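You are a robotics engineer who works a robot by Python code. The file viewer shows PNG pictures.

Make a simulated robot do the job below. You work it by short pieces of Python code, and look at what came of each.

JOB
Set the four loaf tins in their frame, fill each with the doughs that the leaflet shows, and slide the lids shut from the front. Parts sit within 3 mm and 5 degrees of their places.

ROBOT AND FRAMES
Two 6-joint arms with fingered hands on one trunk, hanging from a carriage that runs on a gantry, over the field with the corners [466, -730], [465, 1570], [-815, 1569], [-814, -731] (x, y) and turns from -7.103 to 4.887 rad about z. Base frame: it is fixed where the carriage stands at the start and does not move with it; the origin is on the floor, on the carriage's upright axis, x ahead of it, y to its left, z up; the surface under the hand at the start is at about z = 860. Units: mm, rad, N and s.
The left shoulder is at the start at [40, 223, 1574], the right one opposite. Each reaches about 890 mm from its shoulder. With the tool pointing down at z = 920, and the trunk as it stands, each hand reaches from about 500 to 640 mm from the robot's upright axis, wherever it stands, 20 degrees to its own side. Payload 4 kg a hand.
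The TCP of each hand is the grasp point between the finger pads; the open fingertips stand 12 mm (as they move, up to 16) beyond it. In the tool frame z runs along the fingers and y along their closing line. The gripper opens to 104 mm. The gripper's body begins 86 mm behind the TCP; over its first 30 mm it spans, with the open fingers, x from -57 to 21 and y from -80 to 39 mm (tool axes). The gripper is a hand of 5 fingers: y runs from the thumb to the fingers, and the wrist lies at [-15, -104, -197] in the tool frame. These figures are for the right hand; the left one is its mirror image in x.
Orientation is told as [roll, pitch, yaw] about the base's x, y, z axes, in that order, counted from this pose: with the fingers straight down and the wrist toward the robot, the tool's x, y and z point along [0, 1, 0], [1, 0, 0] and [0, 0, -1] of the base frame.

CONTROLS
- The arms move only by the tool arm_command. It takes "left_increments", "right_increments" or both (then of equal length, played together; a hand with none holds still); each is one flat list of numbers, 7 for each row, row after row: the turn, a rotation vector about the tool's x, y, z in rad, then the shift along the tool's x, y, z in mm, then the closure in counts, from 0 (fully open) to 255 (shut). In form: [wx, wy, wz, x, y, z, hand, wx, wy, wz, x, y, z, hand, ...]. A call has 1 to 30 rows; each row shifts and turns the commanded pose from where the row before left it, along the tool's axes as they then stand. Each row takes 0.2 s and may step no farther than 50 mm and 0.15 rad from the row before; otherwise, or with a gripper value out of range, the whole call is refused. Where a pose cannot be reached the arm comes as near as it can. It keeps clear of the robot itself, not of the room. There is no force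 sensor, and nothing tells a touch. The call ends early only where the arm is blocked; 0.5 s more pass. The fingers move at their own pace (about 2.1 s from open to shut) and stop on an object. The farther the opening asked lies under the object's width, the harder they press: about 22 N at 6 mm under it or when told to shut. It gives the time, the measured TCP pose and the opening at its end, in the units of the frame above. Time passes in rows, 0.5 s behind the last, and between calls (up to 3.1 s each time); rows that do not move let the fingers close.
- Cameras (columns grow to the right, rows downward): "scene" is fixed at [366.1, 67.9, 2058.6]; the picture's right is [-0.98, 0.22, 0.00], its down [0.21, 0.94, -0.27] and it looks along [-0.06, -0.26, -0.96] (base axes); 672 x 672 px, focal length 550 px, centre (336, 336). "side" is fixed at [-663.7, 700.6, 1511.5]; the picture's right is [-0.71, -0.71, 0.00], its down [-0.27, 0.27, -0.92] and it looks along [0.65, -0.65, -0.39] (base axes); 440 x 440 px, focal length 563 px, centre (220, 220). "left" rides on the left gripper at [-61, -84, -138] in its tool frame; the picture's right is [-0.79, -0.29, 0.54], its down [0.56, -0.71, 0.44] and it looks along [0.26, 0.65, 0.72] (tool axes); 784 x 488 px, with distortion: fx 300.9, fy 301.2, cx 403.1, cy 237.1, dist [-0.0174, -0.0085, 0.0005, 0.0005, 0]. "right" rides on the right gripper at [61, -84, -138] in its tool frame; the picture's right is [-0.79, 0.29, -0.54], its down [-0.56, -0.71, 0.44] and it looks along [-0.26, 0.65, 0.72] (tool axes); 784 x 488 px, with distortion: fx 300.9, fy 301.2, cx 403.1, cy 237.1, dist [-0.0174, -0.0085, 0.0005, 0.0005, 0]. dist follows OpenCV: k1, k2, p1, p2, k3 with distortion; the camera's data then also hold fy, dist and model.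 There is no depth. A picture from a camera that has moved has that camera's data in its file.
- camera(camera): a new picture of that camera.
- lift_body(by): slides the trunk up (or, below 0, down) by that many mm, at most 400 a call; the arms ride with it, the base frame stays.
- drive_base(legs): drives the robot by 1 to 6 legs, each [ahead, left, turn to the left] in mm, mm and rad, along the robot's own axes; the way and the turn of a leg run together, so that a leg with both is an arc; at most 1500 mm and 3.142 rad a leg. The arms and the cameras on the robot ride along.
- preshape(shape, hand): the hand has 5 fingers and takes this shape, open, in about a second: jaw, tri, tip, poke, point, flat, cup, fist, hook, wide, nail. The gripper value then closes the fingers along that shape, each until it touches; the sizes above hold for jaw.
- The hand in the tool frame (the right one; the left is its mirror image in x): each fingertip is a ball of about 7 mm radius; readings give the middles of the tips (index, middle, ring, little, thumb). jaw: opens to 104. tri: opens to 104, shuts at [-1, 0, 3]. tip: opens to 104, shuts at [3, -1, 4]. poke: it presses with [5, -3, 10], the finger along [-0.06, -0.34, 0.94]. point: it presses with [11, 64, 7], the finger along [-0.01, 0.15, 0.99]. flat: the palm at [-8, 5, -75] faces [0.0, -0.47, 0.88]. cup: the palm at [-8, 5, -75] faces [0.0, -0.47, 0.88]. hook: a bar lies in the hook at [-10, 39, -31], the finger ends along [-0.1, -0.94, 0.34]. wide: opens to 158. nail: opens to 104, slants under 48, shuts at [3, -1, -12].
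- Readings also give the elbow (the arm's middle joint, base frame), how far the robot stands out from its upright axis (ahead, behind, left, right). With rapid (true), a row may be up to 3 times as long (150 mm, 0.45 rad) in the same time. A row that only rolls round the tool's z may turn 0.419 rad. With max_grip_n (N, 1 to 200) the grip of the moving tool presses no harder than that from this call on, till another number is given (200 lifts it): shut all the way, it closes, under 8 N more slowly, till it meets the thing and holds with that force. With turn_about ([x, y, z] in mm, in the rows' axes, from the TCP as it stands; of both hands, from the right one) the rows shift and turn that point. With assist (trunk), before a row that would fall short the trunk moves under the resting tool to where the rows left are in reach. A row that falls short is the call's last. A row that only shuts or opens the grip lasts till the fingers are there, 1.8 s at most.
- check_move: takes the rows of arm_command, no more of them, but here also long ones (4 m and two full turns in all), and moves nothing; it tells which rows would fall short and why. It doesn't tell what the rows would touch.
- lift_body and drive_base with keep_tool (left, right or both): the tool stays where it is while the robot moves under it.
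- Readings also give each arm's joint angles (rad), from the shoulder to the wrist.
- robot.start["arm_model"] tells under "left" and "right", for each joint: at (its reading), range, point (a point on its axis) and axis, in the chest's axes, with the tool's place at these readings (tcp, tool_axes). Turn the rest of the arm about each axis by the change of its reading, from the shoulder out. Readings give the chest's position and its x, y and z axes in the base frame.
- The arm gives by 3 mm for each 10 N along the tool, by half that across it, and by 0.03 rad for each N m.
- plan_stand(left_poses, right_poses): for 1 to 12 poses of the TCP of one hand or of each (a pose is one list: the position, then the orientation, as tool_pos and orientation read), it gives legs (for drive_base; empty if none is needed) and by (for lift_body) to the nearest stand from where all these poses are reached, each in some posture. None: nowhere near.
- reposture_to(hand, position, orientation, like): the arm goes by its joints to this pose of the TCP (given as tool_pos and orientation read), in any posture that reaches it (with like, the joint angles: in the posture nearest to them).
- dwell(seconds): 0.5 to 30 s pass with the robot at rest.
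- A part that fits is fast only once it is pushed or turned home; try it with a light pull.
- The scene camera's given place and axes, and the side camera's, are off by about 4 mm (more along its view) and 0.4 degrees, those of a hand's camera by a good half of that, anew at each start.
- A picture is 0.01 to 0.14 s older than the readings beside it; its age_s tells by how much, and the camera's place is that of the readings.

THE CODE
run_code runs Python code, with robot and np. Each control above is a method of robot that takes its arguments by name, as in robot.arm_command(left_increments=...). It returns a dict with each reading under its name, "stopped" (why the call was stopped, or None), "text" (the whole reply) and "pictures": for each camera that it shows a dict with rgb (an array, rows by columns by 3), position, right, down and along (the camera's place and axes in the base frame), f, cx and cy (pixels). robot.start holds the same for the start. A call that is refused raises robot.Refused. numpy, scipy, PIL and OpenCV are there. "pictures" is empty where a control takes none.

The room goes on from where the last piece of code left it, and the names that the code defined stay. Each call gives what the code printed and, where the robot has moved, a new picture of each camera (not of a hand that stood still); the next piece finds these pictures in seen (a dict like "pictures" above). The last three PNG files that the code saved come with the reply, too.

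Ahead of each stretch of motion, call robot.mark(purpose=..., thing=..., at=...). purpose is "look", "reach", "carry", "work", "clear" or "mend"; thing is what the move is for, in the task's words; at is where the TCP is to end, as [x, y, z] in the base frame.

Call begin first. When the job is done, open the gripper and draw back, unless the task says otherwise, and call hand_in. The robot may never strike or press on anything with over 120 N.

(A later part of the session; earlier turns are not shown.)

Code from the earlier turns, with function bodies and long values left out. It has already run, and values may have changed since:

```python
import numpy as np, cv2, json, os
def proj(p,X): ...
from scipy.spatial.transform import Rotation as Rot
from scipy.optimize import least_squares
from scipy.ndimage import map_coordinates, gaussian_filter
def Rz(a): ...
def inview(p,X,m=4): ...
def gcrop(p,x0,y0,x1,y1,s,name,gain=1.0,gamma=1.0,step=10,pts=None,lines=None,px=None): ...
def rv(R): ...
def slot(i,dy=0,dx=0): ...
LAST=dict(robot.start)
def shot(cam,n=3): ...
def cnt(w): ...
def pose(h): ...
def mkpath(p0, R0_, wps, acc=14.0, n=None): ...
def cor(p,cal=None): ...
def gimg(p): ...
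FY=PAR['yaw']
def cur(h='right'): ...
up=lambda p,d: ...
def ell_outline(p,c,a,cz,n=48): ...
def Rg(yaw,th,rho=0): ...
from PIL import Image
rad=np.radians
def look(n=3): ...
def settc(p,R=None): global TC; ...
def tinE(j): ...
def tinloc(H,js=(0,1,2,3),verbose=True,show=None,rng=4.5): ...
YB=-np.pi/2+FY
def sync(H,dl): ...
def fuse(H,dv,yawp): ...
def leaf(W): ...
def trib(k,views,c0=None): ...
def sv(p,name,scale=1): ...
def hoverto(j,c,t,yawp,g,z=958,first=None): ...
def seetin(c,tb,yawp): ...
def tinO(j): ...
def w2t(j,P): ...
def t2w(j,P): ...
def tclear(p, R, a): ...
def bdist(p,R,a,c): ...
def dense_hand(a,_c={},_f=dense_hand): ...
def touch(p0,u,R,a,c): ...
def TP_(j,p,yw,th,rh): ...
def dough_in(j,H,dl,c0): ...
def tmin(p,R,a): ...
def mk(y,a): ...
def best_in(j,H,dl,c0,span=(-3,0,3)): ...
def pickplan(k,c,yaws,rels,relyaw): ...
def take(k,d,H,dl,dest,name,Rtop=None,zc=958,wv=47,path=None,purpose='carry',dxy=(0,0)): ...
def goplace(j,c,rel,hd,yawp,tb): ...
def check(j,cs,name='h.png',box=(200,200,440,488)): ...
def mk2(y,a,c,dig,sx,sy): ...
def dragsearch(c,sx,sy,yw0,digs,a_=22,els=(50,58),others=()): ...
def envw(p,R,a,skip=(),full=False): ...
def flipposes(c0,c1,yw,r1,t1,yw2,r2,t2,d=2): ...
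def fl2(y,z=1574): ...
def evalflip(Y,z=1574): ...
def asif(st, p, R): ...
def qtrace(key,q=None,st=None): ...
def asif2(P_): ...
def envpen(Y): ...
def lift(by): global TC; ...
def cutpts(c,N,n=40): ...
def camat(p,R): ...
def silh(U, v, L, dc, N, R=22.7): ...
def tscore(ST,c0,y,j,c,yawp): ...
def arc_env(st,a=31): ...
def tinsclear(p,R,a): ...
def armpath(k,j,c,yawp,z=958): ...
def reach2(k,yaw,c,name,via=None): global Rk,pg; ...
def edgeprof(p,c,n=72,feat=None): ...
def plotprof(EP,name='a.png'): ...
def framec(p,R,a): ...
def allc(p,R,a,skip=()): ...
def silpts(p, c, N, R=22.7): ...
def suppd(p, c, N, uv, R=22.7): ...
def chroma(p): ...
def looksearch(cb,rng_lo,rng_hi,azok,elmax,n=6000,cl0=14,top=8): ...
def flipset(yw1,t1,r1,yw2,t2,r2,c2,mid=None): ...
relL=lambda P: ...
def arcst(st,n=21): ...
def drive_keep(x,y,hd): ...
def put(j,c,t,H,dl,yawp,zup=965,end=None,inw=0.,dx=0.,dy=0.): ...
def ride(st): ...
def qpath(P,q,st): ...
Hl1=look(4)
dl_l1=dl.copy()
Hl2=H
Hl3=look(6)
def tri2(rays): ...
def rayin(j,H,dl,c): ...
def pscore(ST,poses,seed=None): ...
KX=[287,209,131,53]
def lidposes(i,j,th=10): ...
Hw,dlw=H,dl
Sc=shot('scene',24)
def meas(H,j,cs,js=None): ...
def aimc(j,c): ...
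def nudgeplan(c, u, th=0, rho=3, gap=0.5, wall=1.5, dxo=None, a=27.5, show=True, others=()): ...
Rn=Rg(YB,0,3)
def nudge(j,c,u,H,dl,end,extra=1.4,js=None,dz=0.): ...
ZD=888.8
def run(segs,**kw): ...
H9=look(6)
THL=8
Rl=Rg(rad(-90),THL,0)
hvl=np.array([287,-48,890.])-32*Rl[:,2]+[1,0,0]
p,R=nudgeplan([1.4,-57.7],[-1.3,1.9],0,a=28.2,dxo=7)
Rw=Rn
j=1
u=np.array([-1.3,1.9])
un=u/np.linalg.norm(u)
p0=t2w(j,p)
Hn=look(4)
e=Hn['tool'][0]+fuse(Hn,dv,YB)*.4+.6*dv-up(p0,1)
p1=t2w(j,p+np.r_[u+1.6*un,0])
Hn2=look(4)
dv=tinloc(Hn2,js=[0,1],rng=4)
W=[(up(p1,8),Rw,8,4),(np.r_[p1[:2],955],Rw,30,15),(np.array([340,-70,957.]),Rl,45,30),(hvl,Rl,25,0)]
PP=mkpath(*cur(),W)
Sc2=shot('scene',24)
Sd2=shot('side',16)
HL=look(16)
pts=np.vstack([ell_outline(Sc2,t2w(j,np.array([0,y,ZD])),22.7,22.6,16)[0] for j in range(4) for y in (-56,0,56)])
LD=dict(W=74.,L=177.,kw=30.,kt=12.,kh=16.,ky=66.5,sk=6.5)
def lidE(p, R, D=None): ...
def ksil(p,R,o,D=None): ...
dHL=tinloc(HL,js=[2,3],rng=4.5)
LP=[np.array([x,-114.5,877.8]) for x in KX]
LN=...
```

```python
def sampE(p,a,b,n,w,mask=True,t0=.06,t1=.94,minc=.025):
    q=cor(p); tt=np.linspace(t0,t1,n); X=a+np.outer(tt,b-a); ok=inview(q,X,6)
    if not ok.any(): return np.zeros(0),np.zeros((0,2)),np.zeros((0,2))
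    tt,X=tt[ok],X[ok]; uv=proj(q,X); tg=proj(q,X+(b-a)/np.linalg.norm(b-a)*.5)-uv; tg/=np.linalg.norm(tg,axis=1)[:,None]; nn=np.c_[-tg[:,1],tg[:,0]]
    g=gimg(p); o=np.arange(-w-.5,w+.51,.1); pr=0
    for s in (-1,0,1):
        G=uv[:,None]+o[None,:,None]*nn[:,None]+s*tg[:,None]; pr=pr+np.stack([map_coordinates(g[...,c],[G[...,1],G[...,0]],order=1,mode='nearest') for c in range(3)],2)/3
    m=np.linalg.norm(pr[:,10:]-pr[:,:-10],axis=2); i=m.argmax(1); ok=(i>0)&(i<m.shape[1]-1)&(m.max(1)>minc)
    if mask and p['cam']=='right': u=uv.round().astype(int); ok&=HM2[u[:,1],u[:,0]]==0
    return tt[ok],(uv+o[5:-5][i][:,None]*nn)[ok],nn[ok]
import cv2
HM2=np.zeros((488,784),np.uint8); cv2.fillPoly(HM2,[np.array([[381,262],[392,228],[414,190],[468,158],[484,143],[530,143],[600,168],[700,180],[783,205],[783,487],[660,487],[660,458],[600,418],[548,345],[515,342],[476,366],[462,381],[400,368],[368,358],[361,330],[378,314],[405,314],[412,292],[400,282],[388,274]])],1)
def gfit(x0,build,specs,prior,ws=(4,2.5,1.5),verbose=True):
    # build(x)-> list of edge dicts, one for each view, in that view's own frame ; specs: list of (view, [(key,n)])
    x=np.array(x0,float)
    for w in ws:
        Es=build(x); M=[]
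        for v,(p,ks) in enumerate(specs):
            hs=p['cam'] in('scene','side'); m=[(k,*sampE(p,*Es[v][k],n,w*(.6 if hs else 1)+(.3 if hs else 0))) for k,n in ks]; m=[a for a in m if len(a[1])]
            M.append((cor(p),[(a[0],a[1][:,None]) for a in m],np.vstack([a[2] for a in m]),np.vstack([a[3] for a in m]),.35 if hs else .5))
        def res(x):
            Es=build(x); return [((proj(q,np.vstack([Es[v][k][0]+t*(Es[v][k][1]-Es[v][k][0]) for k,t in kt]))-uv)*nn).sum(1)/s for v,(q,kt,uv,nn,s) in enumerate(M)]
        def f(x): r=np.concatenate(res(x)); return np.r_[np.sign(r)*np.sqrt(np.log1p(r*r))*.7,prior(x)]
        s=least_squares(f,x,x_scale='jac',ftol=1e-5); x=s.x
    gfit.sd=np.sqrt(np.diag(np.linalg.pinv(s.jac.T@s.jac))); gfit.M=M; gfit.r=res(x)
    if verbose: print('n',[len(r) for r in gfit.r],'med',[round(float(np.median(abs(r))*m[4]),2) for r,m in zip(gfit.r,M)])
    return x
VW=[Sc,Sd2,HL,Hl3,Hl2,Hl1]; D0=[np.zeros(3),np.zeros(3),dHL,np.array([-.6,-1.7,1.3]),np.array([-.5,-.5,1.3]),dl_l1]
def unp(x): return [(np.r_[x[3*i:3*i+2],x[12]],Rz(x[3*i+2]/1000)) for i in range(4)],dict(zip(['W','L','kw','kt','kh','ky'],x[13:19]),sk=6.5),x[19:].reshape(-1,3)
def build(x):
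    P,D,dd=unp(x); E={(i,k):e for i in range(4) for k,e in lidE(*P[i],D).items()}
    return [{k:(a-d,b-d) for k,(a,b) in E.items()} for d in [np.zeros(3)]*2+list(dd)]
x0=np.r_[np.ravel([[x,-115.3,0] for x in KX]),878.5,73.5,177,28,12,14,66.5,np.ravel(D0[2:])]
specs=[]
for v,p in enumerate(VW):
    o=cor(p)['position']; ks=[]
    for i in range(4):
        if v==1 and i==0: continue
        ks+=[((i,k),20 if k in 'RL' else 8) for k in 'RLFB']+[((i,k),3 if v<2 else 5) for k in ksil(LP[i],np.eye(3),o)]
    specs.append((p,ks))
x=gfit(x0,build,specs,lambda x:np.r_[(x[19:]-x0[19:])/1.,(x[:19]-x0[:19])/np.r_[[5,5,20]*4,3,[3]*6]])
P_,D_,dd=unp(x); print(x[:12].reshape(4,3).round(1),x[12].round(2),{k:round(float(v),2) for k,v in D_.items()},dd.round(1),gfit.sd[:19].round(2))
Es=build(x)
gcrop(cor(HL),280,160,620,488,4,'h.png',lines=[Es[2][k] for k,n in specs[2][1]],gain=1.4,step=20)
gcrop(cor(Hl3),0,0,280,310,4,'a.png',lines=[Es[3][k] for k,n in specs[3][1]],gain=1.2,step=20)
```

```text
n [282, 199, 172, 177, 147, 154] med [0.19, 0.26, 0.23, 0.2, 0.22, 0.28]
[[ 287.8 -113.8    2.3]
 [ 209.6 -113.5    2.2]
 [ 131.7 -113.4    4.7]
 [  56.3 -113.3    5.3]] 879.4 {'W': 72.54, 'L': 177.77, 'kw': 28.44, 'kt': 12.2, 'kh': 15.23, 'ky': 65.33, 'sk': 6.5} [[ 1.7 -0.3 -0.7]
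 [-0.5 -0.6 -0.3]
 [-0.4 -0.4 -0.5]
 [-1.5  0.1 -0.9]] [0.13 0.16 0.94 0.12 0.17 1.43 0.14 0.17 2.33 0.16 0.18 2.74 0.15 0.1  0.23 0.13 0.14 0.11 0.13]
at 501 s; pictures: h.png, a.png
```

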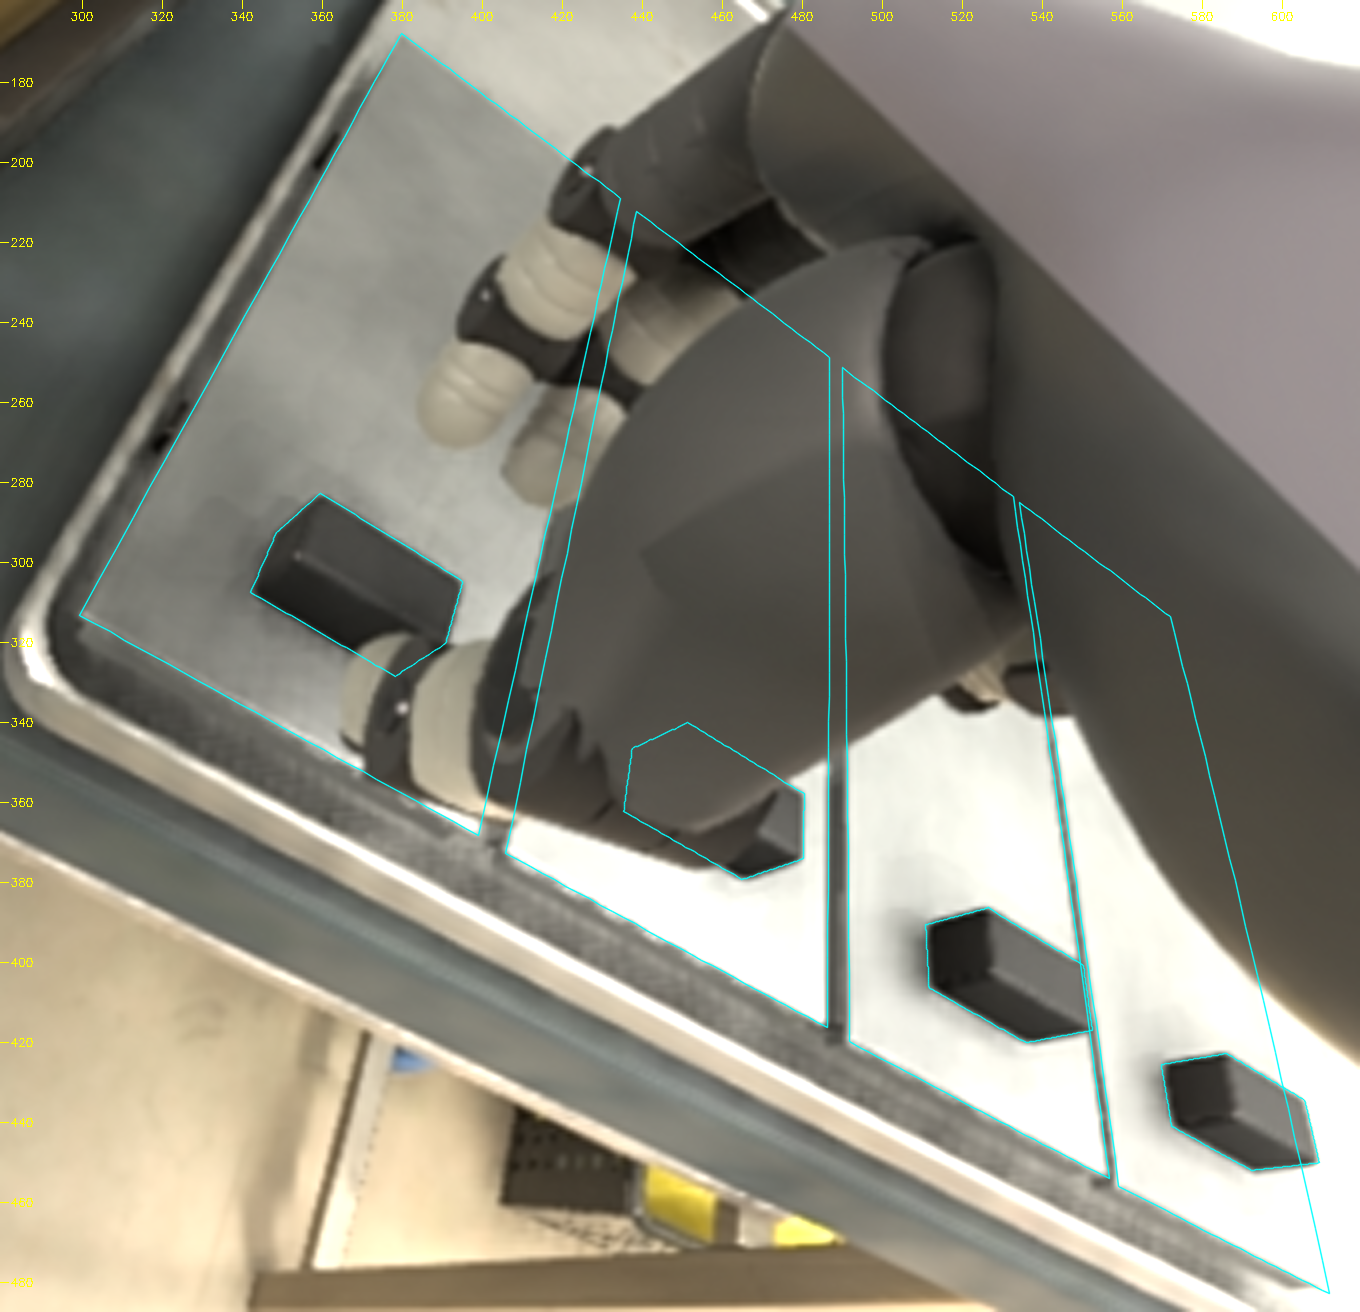

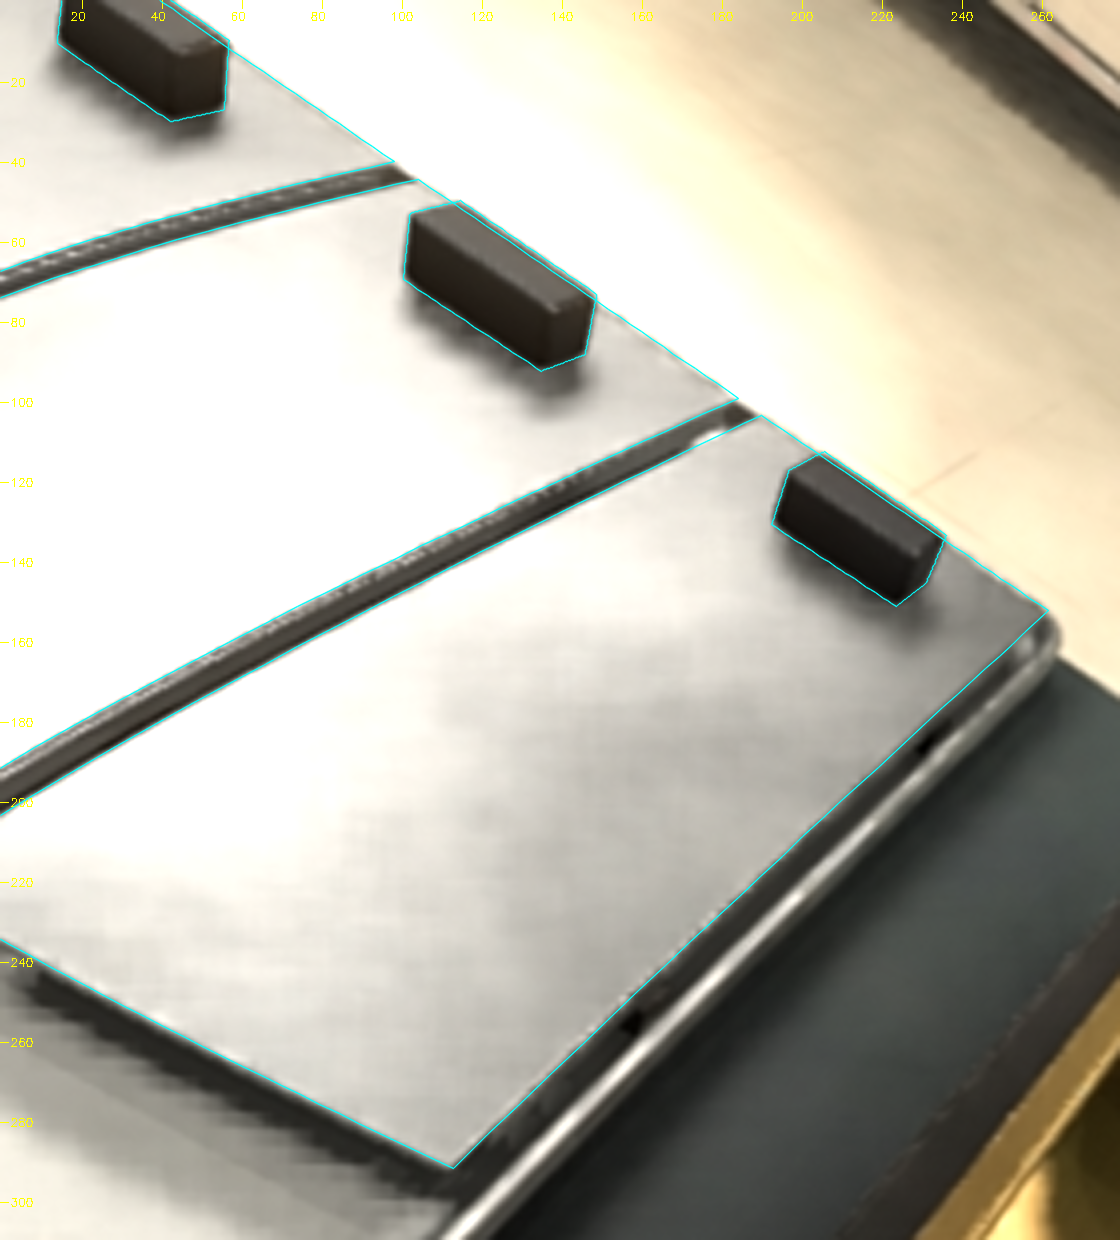

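```python
LD.update({k:float(v) for k,v in D_.items()}); LPOSE=[(p.copy(),R.copy()) for p,R in P_]; dVW=dd.copy()
def rectify(p,d,O,U,V,ur,vr,s=10,name=None,gain=2,grid=5):
    # picture of the plane O+u*U+v*V
    u=np.arange(ur[0],ur[1],1/s); v=np.arange(vr[1],vr[0],-1/s); X=O-d+u[None,:,None]*np.array(U)+v[:,None,None]*np.array(V); uv=proj(cor(p),X.reshape(-1,3)).reshape(len(v),len(u),2)
    im=np.stack([map_coordinates(p['rgb'][...,c],[uv[...,1],uv[...,0]],order=3,mode='constant') for c in range(3)],2); im=np.ascontiguousarray(np.clip(im*gain,0,255).astype(np.uint8))
    for a in np.arange(np.ceil(ur[0]/grid)*grid,ur[1],grid): c=int((a-ur[0])*s); cv2.line(im,(c,0),(c,8),(255,255,0),1); cv2.putText(im,'%d'%a,(c-10,20),0,.35,(255,255,0))
    for a in np.arange(np.ceil(vr[0]/2)*2,vr[1],2): r=int((vr[1]-a)*s); cv2.line(im,(0,r),(8,r),(255,255,0),1); cv2.putText(im,'%d'%a,(10,r+4),0,.35,(255,255,0))
    if name: Image.fromarray(im).save(name)
    return im
p3,R3=LPOSE[3]; p0_,R0_=LPOSE[0]; w=LD['W']/2; l=LD['L']/2
rows_=[rectify(Hl1,dVW[3],p3+R3@[-w,0,0],R3[:,1],[0,0,1],(-95,95),(-16,5),8,gain=2.5),
 rectify(Hw,dlw,p3+R3@[-w,0,0],R3[:,1],[0,0,1],(-95,95),(-16,5),8,gain=1.5),
 rectify(Sd2,0,p3+R3@[-w,0,0],R3[:,1],[0,0,1],(-95,95),(-16,5),8,gain=1.5),
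 rectify(HL,dVW[0],p0_+R0_@[w,0,0],R0_[:,1],[0,0,1],(-95,95),(-16,5),8,gain=2),
 rectify(Hl3,dVW[1],p0_+R0_@[w,0,0],R0_[:,1],[0,0,1],(-95,95),(-16,5),8,gain=2.5),
 rectify(HL,dVW[0],p0_+R0_@[0,l,0],R0_[:,0],[0,0,1],(-145,45),(-16,5),8,gain=1.8),
 rectify(Hl3,dVW[1],p0_+R0_@[0,-l,0],R0_[:,0],[0,0,1],(-145,45),(-16,5),8,gain=2.2)]
Image.fromarray(np.vstack(rows_)).save('h.png')
```

```text
at 501 s; pictures: h.png
```

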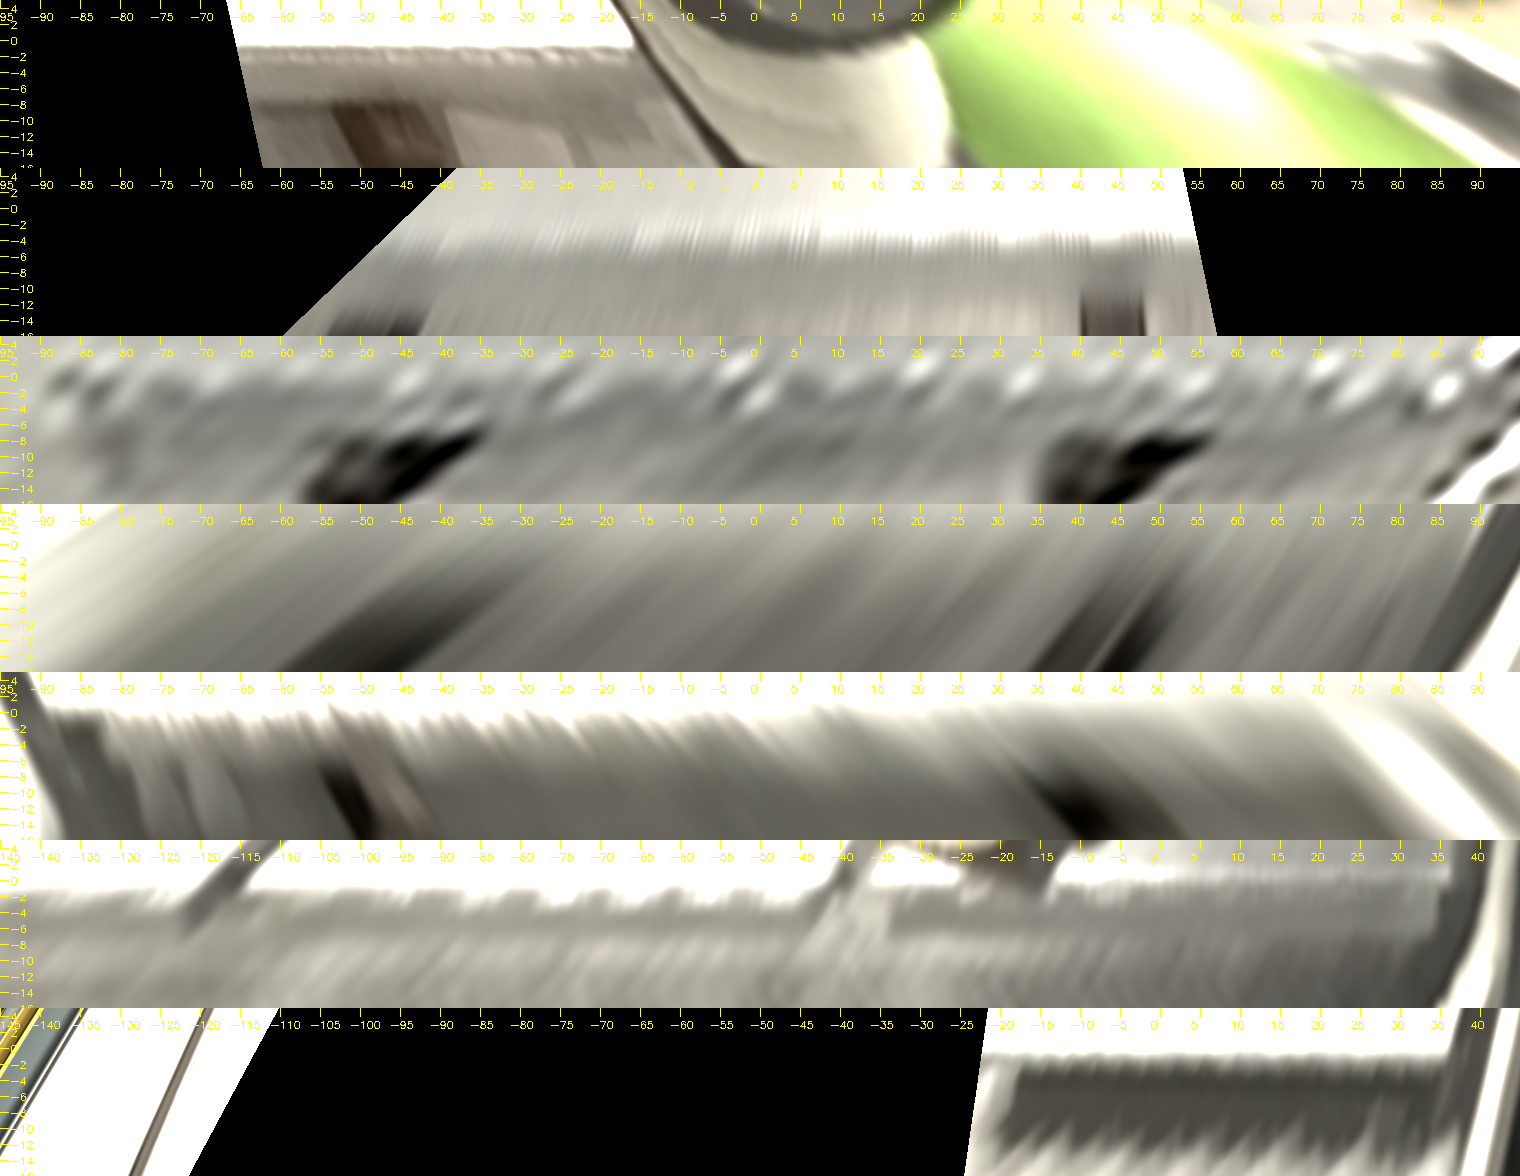

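```python
def knobgrip(i,h=13.3,th=THL):
    p,R=LPOSE[i]; yaw=np.arctan2(R[1,0],R[0,0]); Rk_=Rg(rad(-90)+yaw,th,0)
    c=p+R@[0,LD['ky'],h-3.5*np.cos(rad(th))]; return c-Rk_@[-1.0,0,3.5],Rk_
pg,Rk=knobgrip(0); print(pg)
sync(HL,dVW[0]); robot.mark(purpose='reach',thing='first lid',at=pg.tolist())
run([([(pg-12*Rk[:,2],Rk,14,5),(pg,Rk,6,0)],cnt(25))]); print(LAST['right_fingertips'])
def lidfit(H,p,R,others=(),free=(0,1,2),sig=(3,3,3,30,30,30),keys=None,ws=(4,2.5,1.5),verbose=True):
    # pose of a lid in the picture's own frame
    o=cor(H)['position']; ks=keys or [('R',30),('F',14),('B',14)]+[(k,5) for k in ksil(p,R,o)]; free=list(free)
    def un(x): z=np.zeros(6); z[free]=x; Rn_=R@Rot.from_rotvec(z[3:]/1000).as_matrix(); k=np.array([0,LD['ky'],8.]); return p+R@k+R@z[:3]-Rn_@k,Rn_
    x=gfit(np.zeros(len(free)),lambda x:[lidE(*un(x))],[(H,ks)],lambda x:x/np.array(sig)[free],ws=ws,verbose=verbose)
    if verbose: print('shift',x.round(2),'sd',gfit.sd.round(2))
    lidfit.ks=ks; return un(x)
def inhand(H,p,R):
    tp,tR=H['tool']; return tR.T@(p+R@[0,LD['ky'],0]-tp),tR.T@R
H=look(6); p,R=lidfit(H,LPOSE[0][0]-dVW[0],LPOSE[0][1]); print('knob foot in tool',inhand(H,p,R)[0],'planned',Rk.T@(LPOSE[0][0]+LPOSE[0][1]@[0,LD['ky'],0]-pg))
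E=lidE(p,R); gcrop(cor(H),280,120,480,380,5,'h.png',lines=[E[k] for k,n in lidfit.ks],gain=1.5,step=20)
```

```text
[288.67 -47.94 892.7 ]
rows 4 err 0.0 margin 0.30 smin 123 dq 0.04 [-0.82  0.11  1.75 -0.73 -1.24  2.15]
t 502.2 stop None | right [287.9, -47.7, 892.1] [0.004, -0.137, -1.568] w 24.9 | base [160.9, 369.3, 0.152]
  off target [-0.77  0.24 -0.6 ] [ 2.64 -3.96  1.05]
[[6.9, 20.3, 3.5], [-10.4, 19.2, 3.8], [-26.4, -7.0, -55.1], [-42.2, -9.9, -62.8], [0.5, -20.1, 2.8]]
n [41] med [0.27]
shift [0.1  2.94 4.28] sd [0.18 0.84 0.53]
knob foot in tool [-0.5  -2.05  8.1 ] planned [-1.   -1.37 13.24]
at 502 s; pictures: scene, right, side, h.png
```

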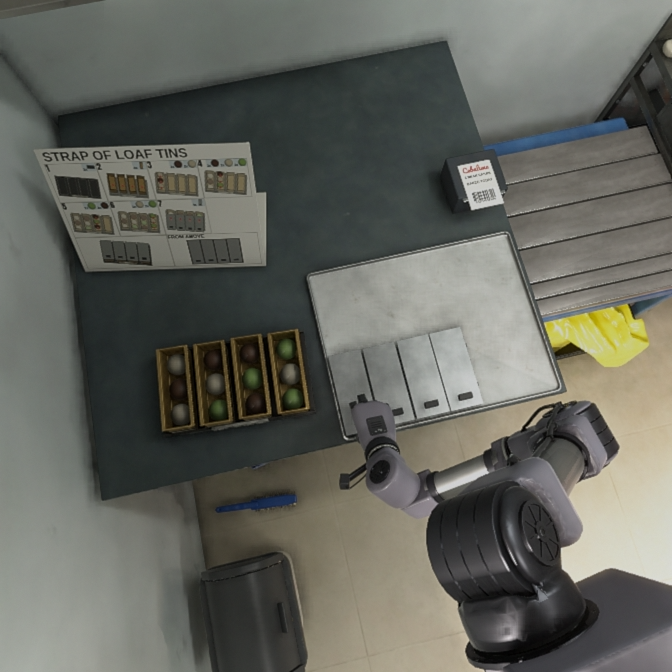

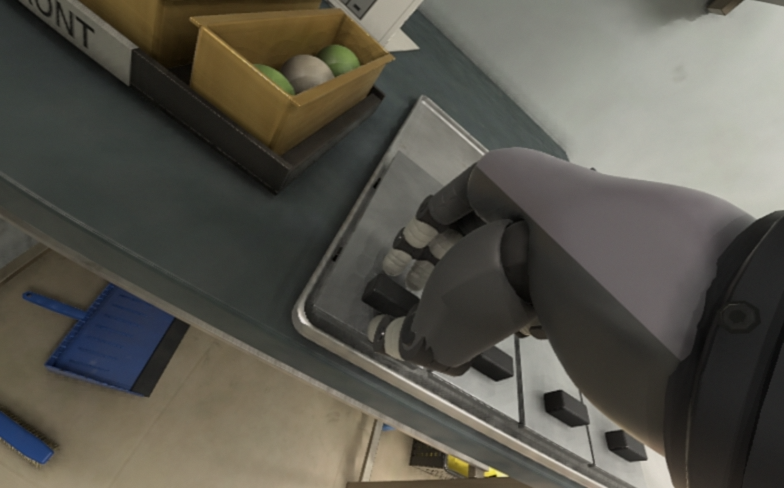

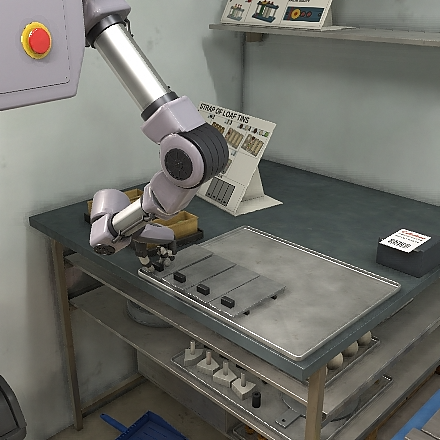

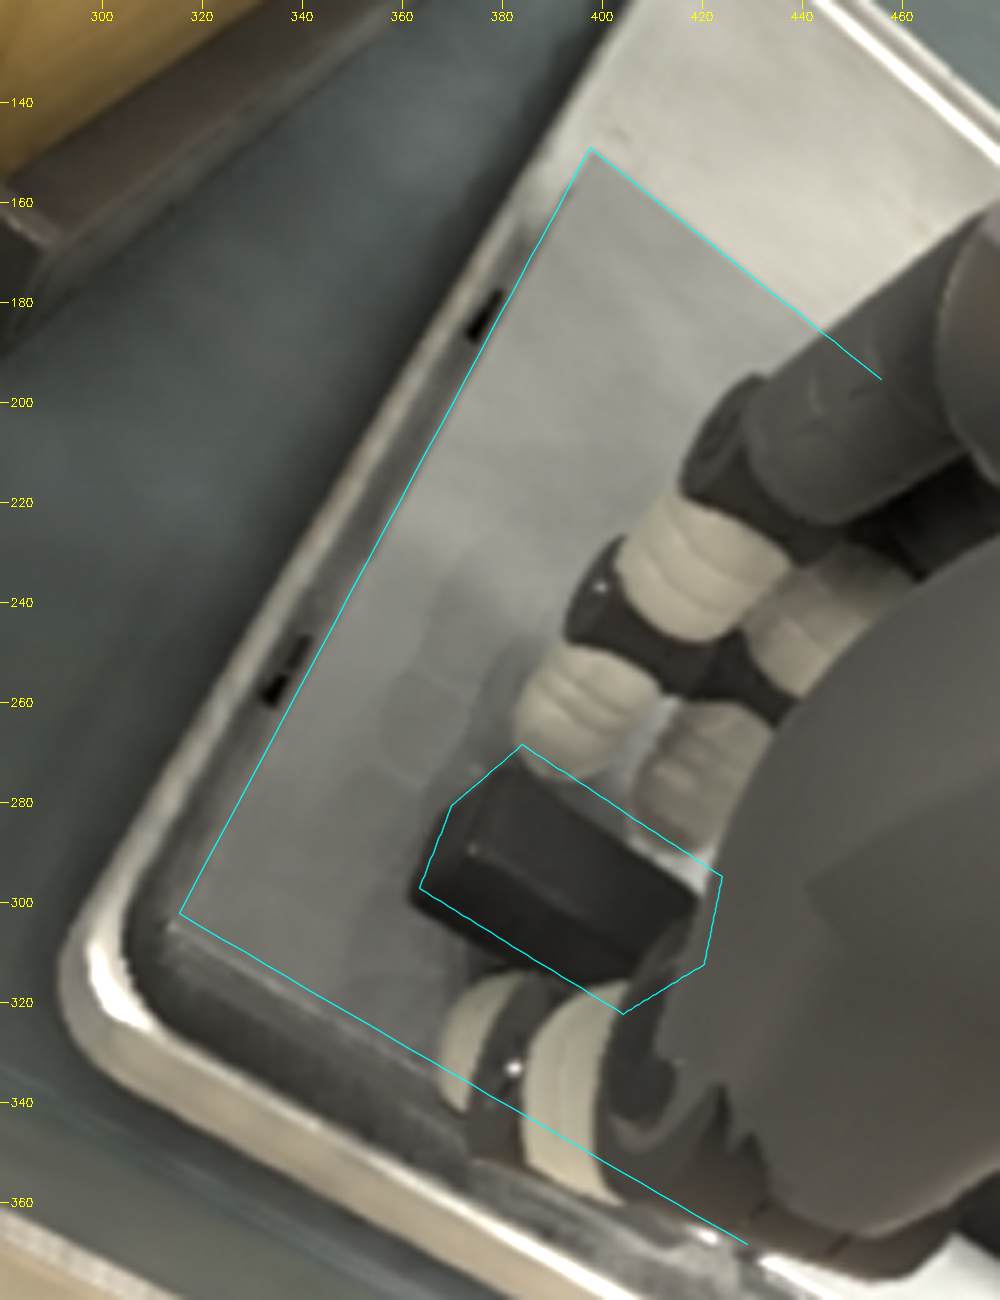

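```python
from scipy.optimize import differential_evolution, minimize
HM2=np.zeros((488,784),np.uint8); cv2.fillPoly(HM2,[np.array([[380,262],[390,232],[413,196],[468,158],[484,143],[530,143],[600,168],[700,180],[783,205],[783,487],[660,487],[660,458],[600,418],[548,345],[515,342],[476,366],[462,381],[400,366],[370,354],[363,328],[378,311],[403,311],[412,292],[400,284],[386,277]])],1)
def escore(H,Efun,keys,npar,W=22,mask=True):
    # linearised edge score: returns a function of parameter sets
    q=cor(H); E0=Efun(np.zeros(npar)); KT=[]
    for k,n,*wt in keys:
        a,b=E0[k]; tt=np.linspace(.06,.94,n); X=a+np.outer(tt,b-a); ok=inview(q,X,8); tt=tt[ok]
        if not len(tt): continue
        if mask and H['cam']=='right': u=proj(q,X[ok]).round().astype(int); tt=tt[HM2[u[:,1],u[:,0]]==0]
        if len(tt): KT.append((k,tt[:,None],wt[0] if wt else 1.))
    XX=lambda E,dt=0: np.vstack([E[k][0]+(t+dt)*(E[k][1]-E[k][0]) for k,t,w in KT]); wt=np.concatenate([np.full(len(t),w) for k,t,w in KT])
    u0=proj(q,XX(E0)); tg=proj(q,XX(E0,.01))-u0; tg/=np.linalg.norm(tg,axis=1)[:,None]; nn=np.c_[-tg[:,1],tg[:,0]]
    J=np.stack([((proj(q,XX(Efun(e)))-u0)*nn).sum(1) for e in np.eye(npar)],1)
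    g=gimg(H); oo=np.arange(-W,W+.01,.1); pr=0
    for s in (-1,0,1):
        G=u0[:,None]+oo[None,:,None]*nn[:,None]+s*tg[:,None]; pr=pr+np.stack([map_coordinates(g[...,c],[G[...,1],G[...,0]],order=1,mode='nearest') for c in range(3)],2)/3
    m=np.linalg.norm(pr[:,14:]-pr[:,:-14],axis=2); oo=oo[7:-7]; m=m/(m+.12)
    def sc(Ds): i=np.clip(np.round((Ds@J.T-oo[0])*10).astype(int),0,len(oo)-1); return (m[np.arange(len(u0))[None],i]*wt).sum(1)/wt.sum()
    return sc
def gsearch(sc,sig,lam=.004,seed=0,N=20000):
    rg=np.random.default_rng(seed); sig=np.array(sig,float); f=lambda D: sc(D)-lam*((D/sig)**2).sum(1)
    D=rg.normal(size=(N,len(sig)))*sig; v=f(D); B=D[np.argsort(-v)[:60]]
    for s in (.3,.2,.12,.07,.04,.02):
        D=np.vstack([B,(B[:,None]+rg.normal(size=(len(B),120,len(sig)))*sig*s).reshape(-1,len(sig))]); v=f(D); B=D[np.argsort(-v)[:60]]
    return B[0],float(v.max())
def lmove(p,R,z):
    Rn_=R@Rot.from_rotvec(np.array(z[3:])/1000).as_matrix(); k=np.array([0,LD['ky'],8.]); return p+R@k+R@z[:3]-Rn_@k,Rn_
def lidfit(H,p,R,sig=(1.5,1.5,1.5,3,3,3),keys=None,verbose=True,refine=True):
    o=cor(H)['position']; ks=keys or [('R',24),('F',12),('B',12)]+[(k,5) for k in ksil(p,R,o)]
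    for it,f in enumerate((1,.5)):
        z,v=gsearch(escore(H,lambda z:lidE(*lmove(p,R,z)),ks,6),np.array(sig)*f,lam=.004*f*f); p,R=lmove(p,R,z)
        if verbose: print('search',z.round(1),round(v,2))
    if refine:
        x=gfit(np.zeros(6),lambda x:[lidE(*lmove(p,R,x))],[(H,ks)],lambda x:x/np.array(sig),ws=(1.2,1),verbose=verbose); p,R=lmove(p,R,x)
        if verbose: print('refine',x.round(2),'sd',gfit.sd.round(2))
    lidfit.ks=ks; return p,R
def trayloc(H,ids,sig=1.8):
    o=cor(H)['position']; ks=[]
    for i in ids: ks+=[((i,k),12) for k in 'RFB']+[((i,k),5) for k in ksil(*LPOSE[i],o)]
    E={(i,k):e for i in ids for k,e in lidE(*LPOSE[i]).items()}; Ef=lambda d:{k:(a-d,b-d) for k,(a,b) in E.items()}
    d,v=gsearch(escore(H,Ef,ks,3),[sig]*3); d=gfit(d,lambda d:[Ef(d)],[(H,ks)],lambda d:d/3,ws=(1.2,1),verbose=False); print('lid delta',d.round(2),round(v,2),'reading-picture',pose('right')[0]-H['tool'][0])
    trayloc.lines=[Ef(d)[k] for k,n in ks]; return d
d=trayloc(H,range(4)); print('knob foot in tool',inhand(H,LPOSE[0][0]-d,LPOSE[0][1])[0])
p,R=lidfit(H,LPOSE[0][0]-d,LPOSE[0][1]); print(inhand(H,p,R)[0])
gcrop(cor(H),280,120,660,488,4,'h.png',lines=trayloc.lines,gain=1.5,step=20)
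```

```text
lid delta [ 2.3  -1.2  -0.07] 0.66 reading-picture [ 1.37 -1.62 -0.61]
knob foot in tool [-1.16 -0.68 13.27]
search [ 0.   0.7 -0.9  0.5 -0.1 -0. ] 0.48
search [-0.  -0.   0.   0.   0.2 -1.6] 0.48
n [36] med [0.28]
refine [-0.04 -0.03 -0.1  -0.4   0.13 -1.03] sd [0.25 0.58 0.86 2.97 2.97 2.33]
[-1.22 -1.48 14.14]
at 502 s; pictures: h.png
```

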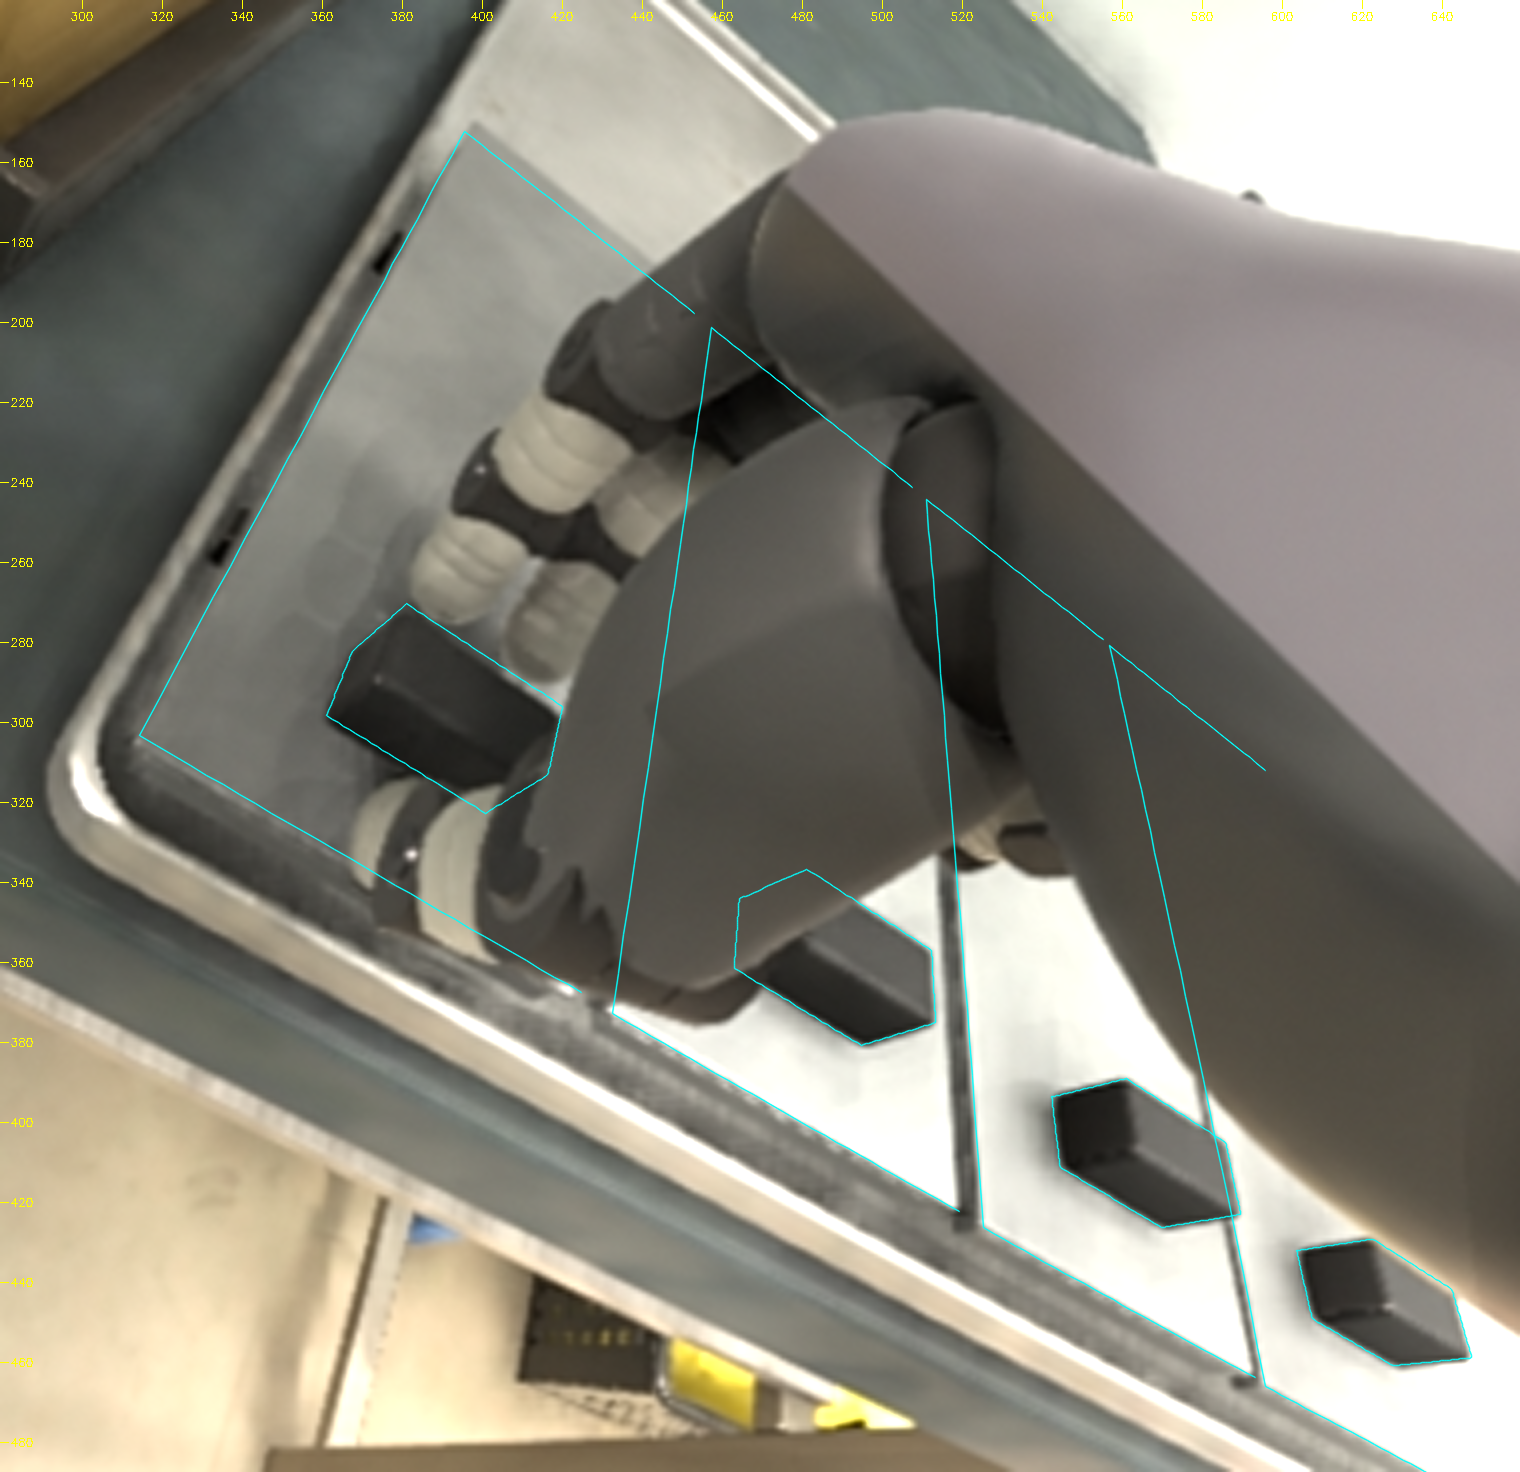

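```python
d0=d; run([(1,255)],max_grip_n=200); print(LAST['right_fingertips'],LAST['right_gripper_width'])
H=look(6); d=trayloc(H,[1,2,3]); SG=(1.2,1.2,1.2,25,15,15)
p,R=lidfit(H,LPOSE[0][0]-d,LPOSE[0][1],sig=SG); kf,Rr=inhand(H,p,R); print('foot',kf,'lid world',p+d,'tilt mrad',1000*rv(R))
E=lidE(p,R); gcrop(cor(H),280,120,480,380,5,'h.png',lines=[E[k] for k,n in lidfit.ks],gain=1.5,step=20)
```

```text
rows 1 err 0.0 margin 0.33 smin 123 dq 0.01 [-0.82  0.11  1.75 -0.73 -1.24  2.15]
t 503.3 stop None | right [287.9, -47.8, 892.3] [0.004, -0.137, -1.568] w 8.1 | base [160.9, 369.2, 0.152]
  off target [-0.77  0.14 -0.4 ] [ 2.64 -3.96  1.05]
[[6.0, 11.6, 5.4], [-10.5, 10.9, 3.9], [-26.5, -6.2, -55.7], [-41.4, -9.4, -63.4], [0.6, -13.1, 3.9]] 8.1
lid delta [ 2.73 -1.06  0.16] 0.77 reading-picture [ 1.34 -1.57 -0.66]
search [  0.1   1.4  -0.6 -15.2   2.2   7.7] 0.55
search [-0.   0.1  0.2  0.6 -2.1  2.7] 0.58
n [48] med [0.17]
refine [-0.09  0.01  0.01  0.08 -0.77 -1.14] sd [ 0.23  0.52  0.72  3.46 10.38  3.16]
foot [-1.6  -2.13 14.01] lid world [ 288.44 -112.43  879.9 ] tilt mrad [-14.57  -0.66  11.59]
at 503 s; pictures: scene, right, side, h.png
```

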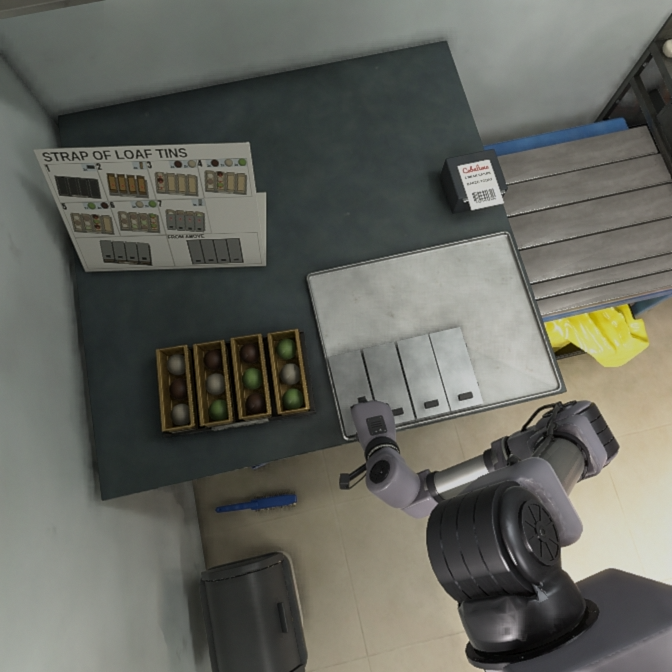

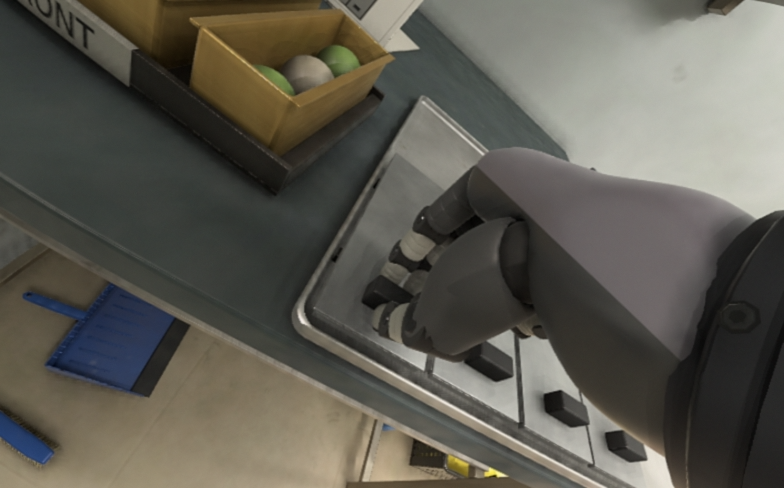

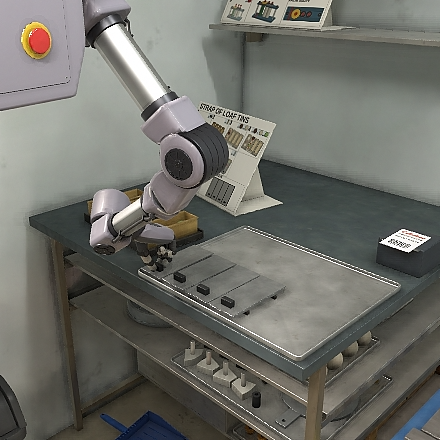

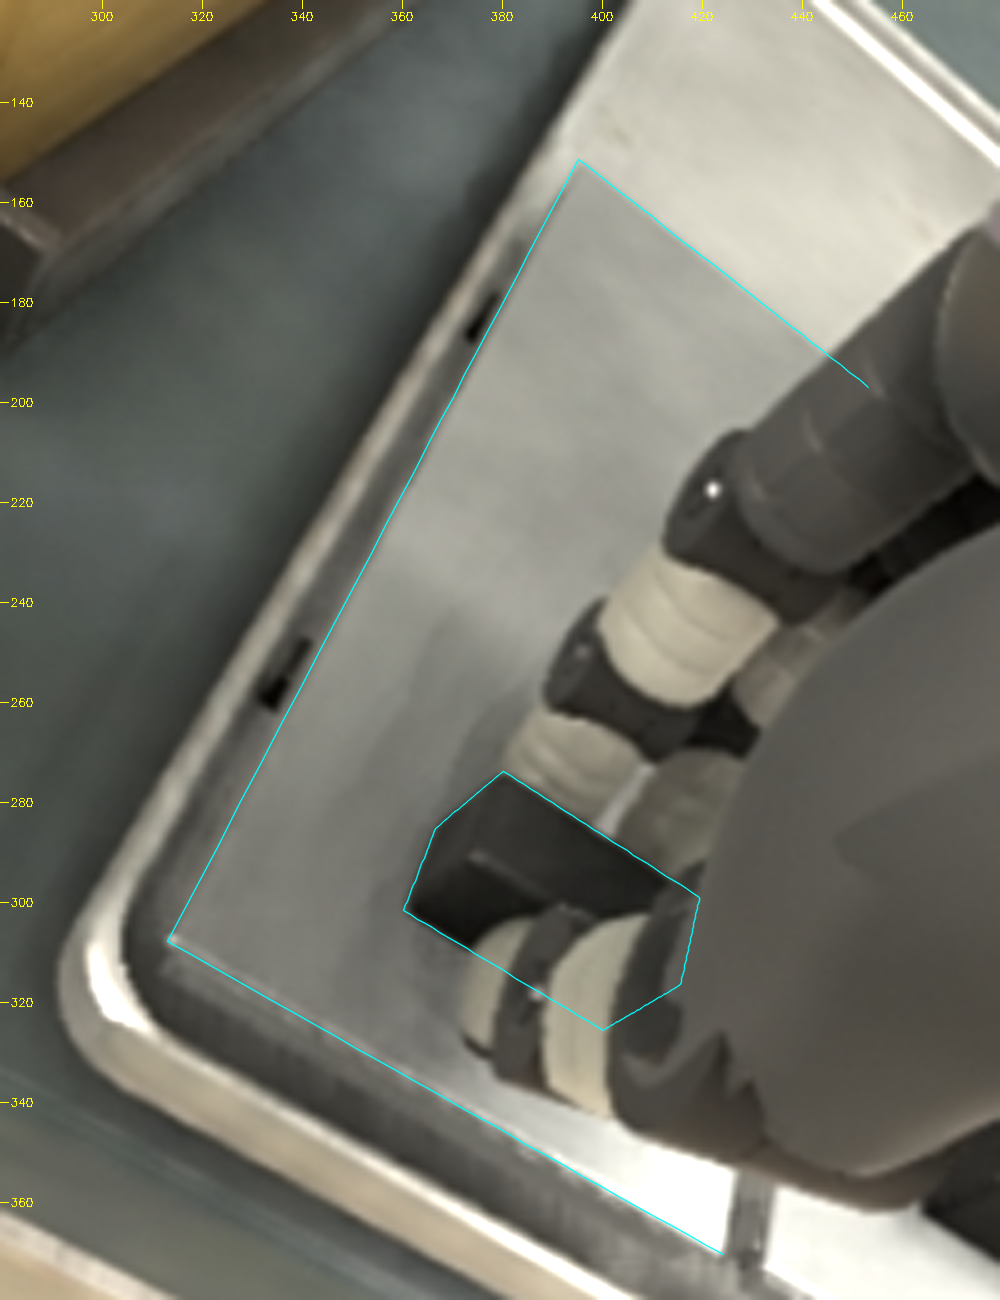

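```python
Tl=(H['tool'][1].T@(p-H['tool'][0]),H['tool'][1].T@R)  # lid in the tool
def lidnow(H): return H['tool'][0]+H['tool'][1]@Tl[0],H['tool'][1]@Tl[1]
sync(H,d); robot.mark(purpose='carry',thing='first lid',at=np.r_[slot(0,241,0),944].tolist())
run([([(up(pg,25),Rk,10,0)],255)]); print(LAST['right_fingertips'],LAST['right_gripper_width'])
H=look(6); p,R=lidfit(H,*lidnow(H),sig=(1.2,1.2,1.2,50,15,15)); kf,Rr=inhand(H,p,R); print('foot',kf,'tilt mrad',1000*rv(R))
E=lidE(p,R); gcrop(cor(H),280,120,480,380,5,'h.png',lines=[E[k] for k,n in lidfit.ks],gain=1.5,step=20)
sd=shot('side',10); gcrop(cor(sd),125,215,245,295,12,'a.png',gain=1.4)
```

```text
rows 3 err 0.0 margin 0.29 smin 124 dq 0.04 [-0.86  0.12  1.86 -0.71 -1.29  2.11]
t 504.4 stop None | right [285.9, -49.2, 918.6] [-0.001, -0.145, -1.567] w 6.5 | base [160.9, 369.3, 0.152]
  off target [-2.77 -1.26  0.9 ] [-5.38  0.97  1.35]
[[5.6, 10.8, 3.8], [-10.5, 10.9, 3.9], [-26.7, -6.3, -65.1], [-42.9, -7.5, -68.9], [-1.5, -12.5, 3.3]] 6.5
search [-0.5 -0.9 -0.2 26.6 -2.9  7.5] 0.53
search [-0.1 -0.2 -0.2  0.7 -1.3  0.2] 0.54
n [45] med [0.22]
refine [-0.18 -0.5  -0.67 -3.32  1.52 -2.15] sd [ 0.26  0.58  0.76  3.67 10.67  3.54]
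foot [-2.32 -0.89 15.33] tilt mrad [ 4.19 -2.13 15.67]
at 504 s; pictures: scene, right, side, h.png, a.png
```

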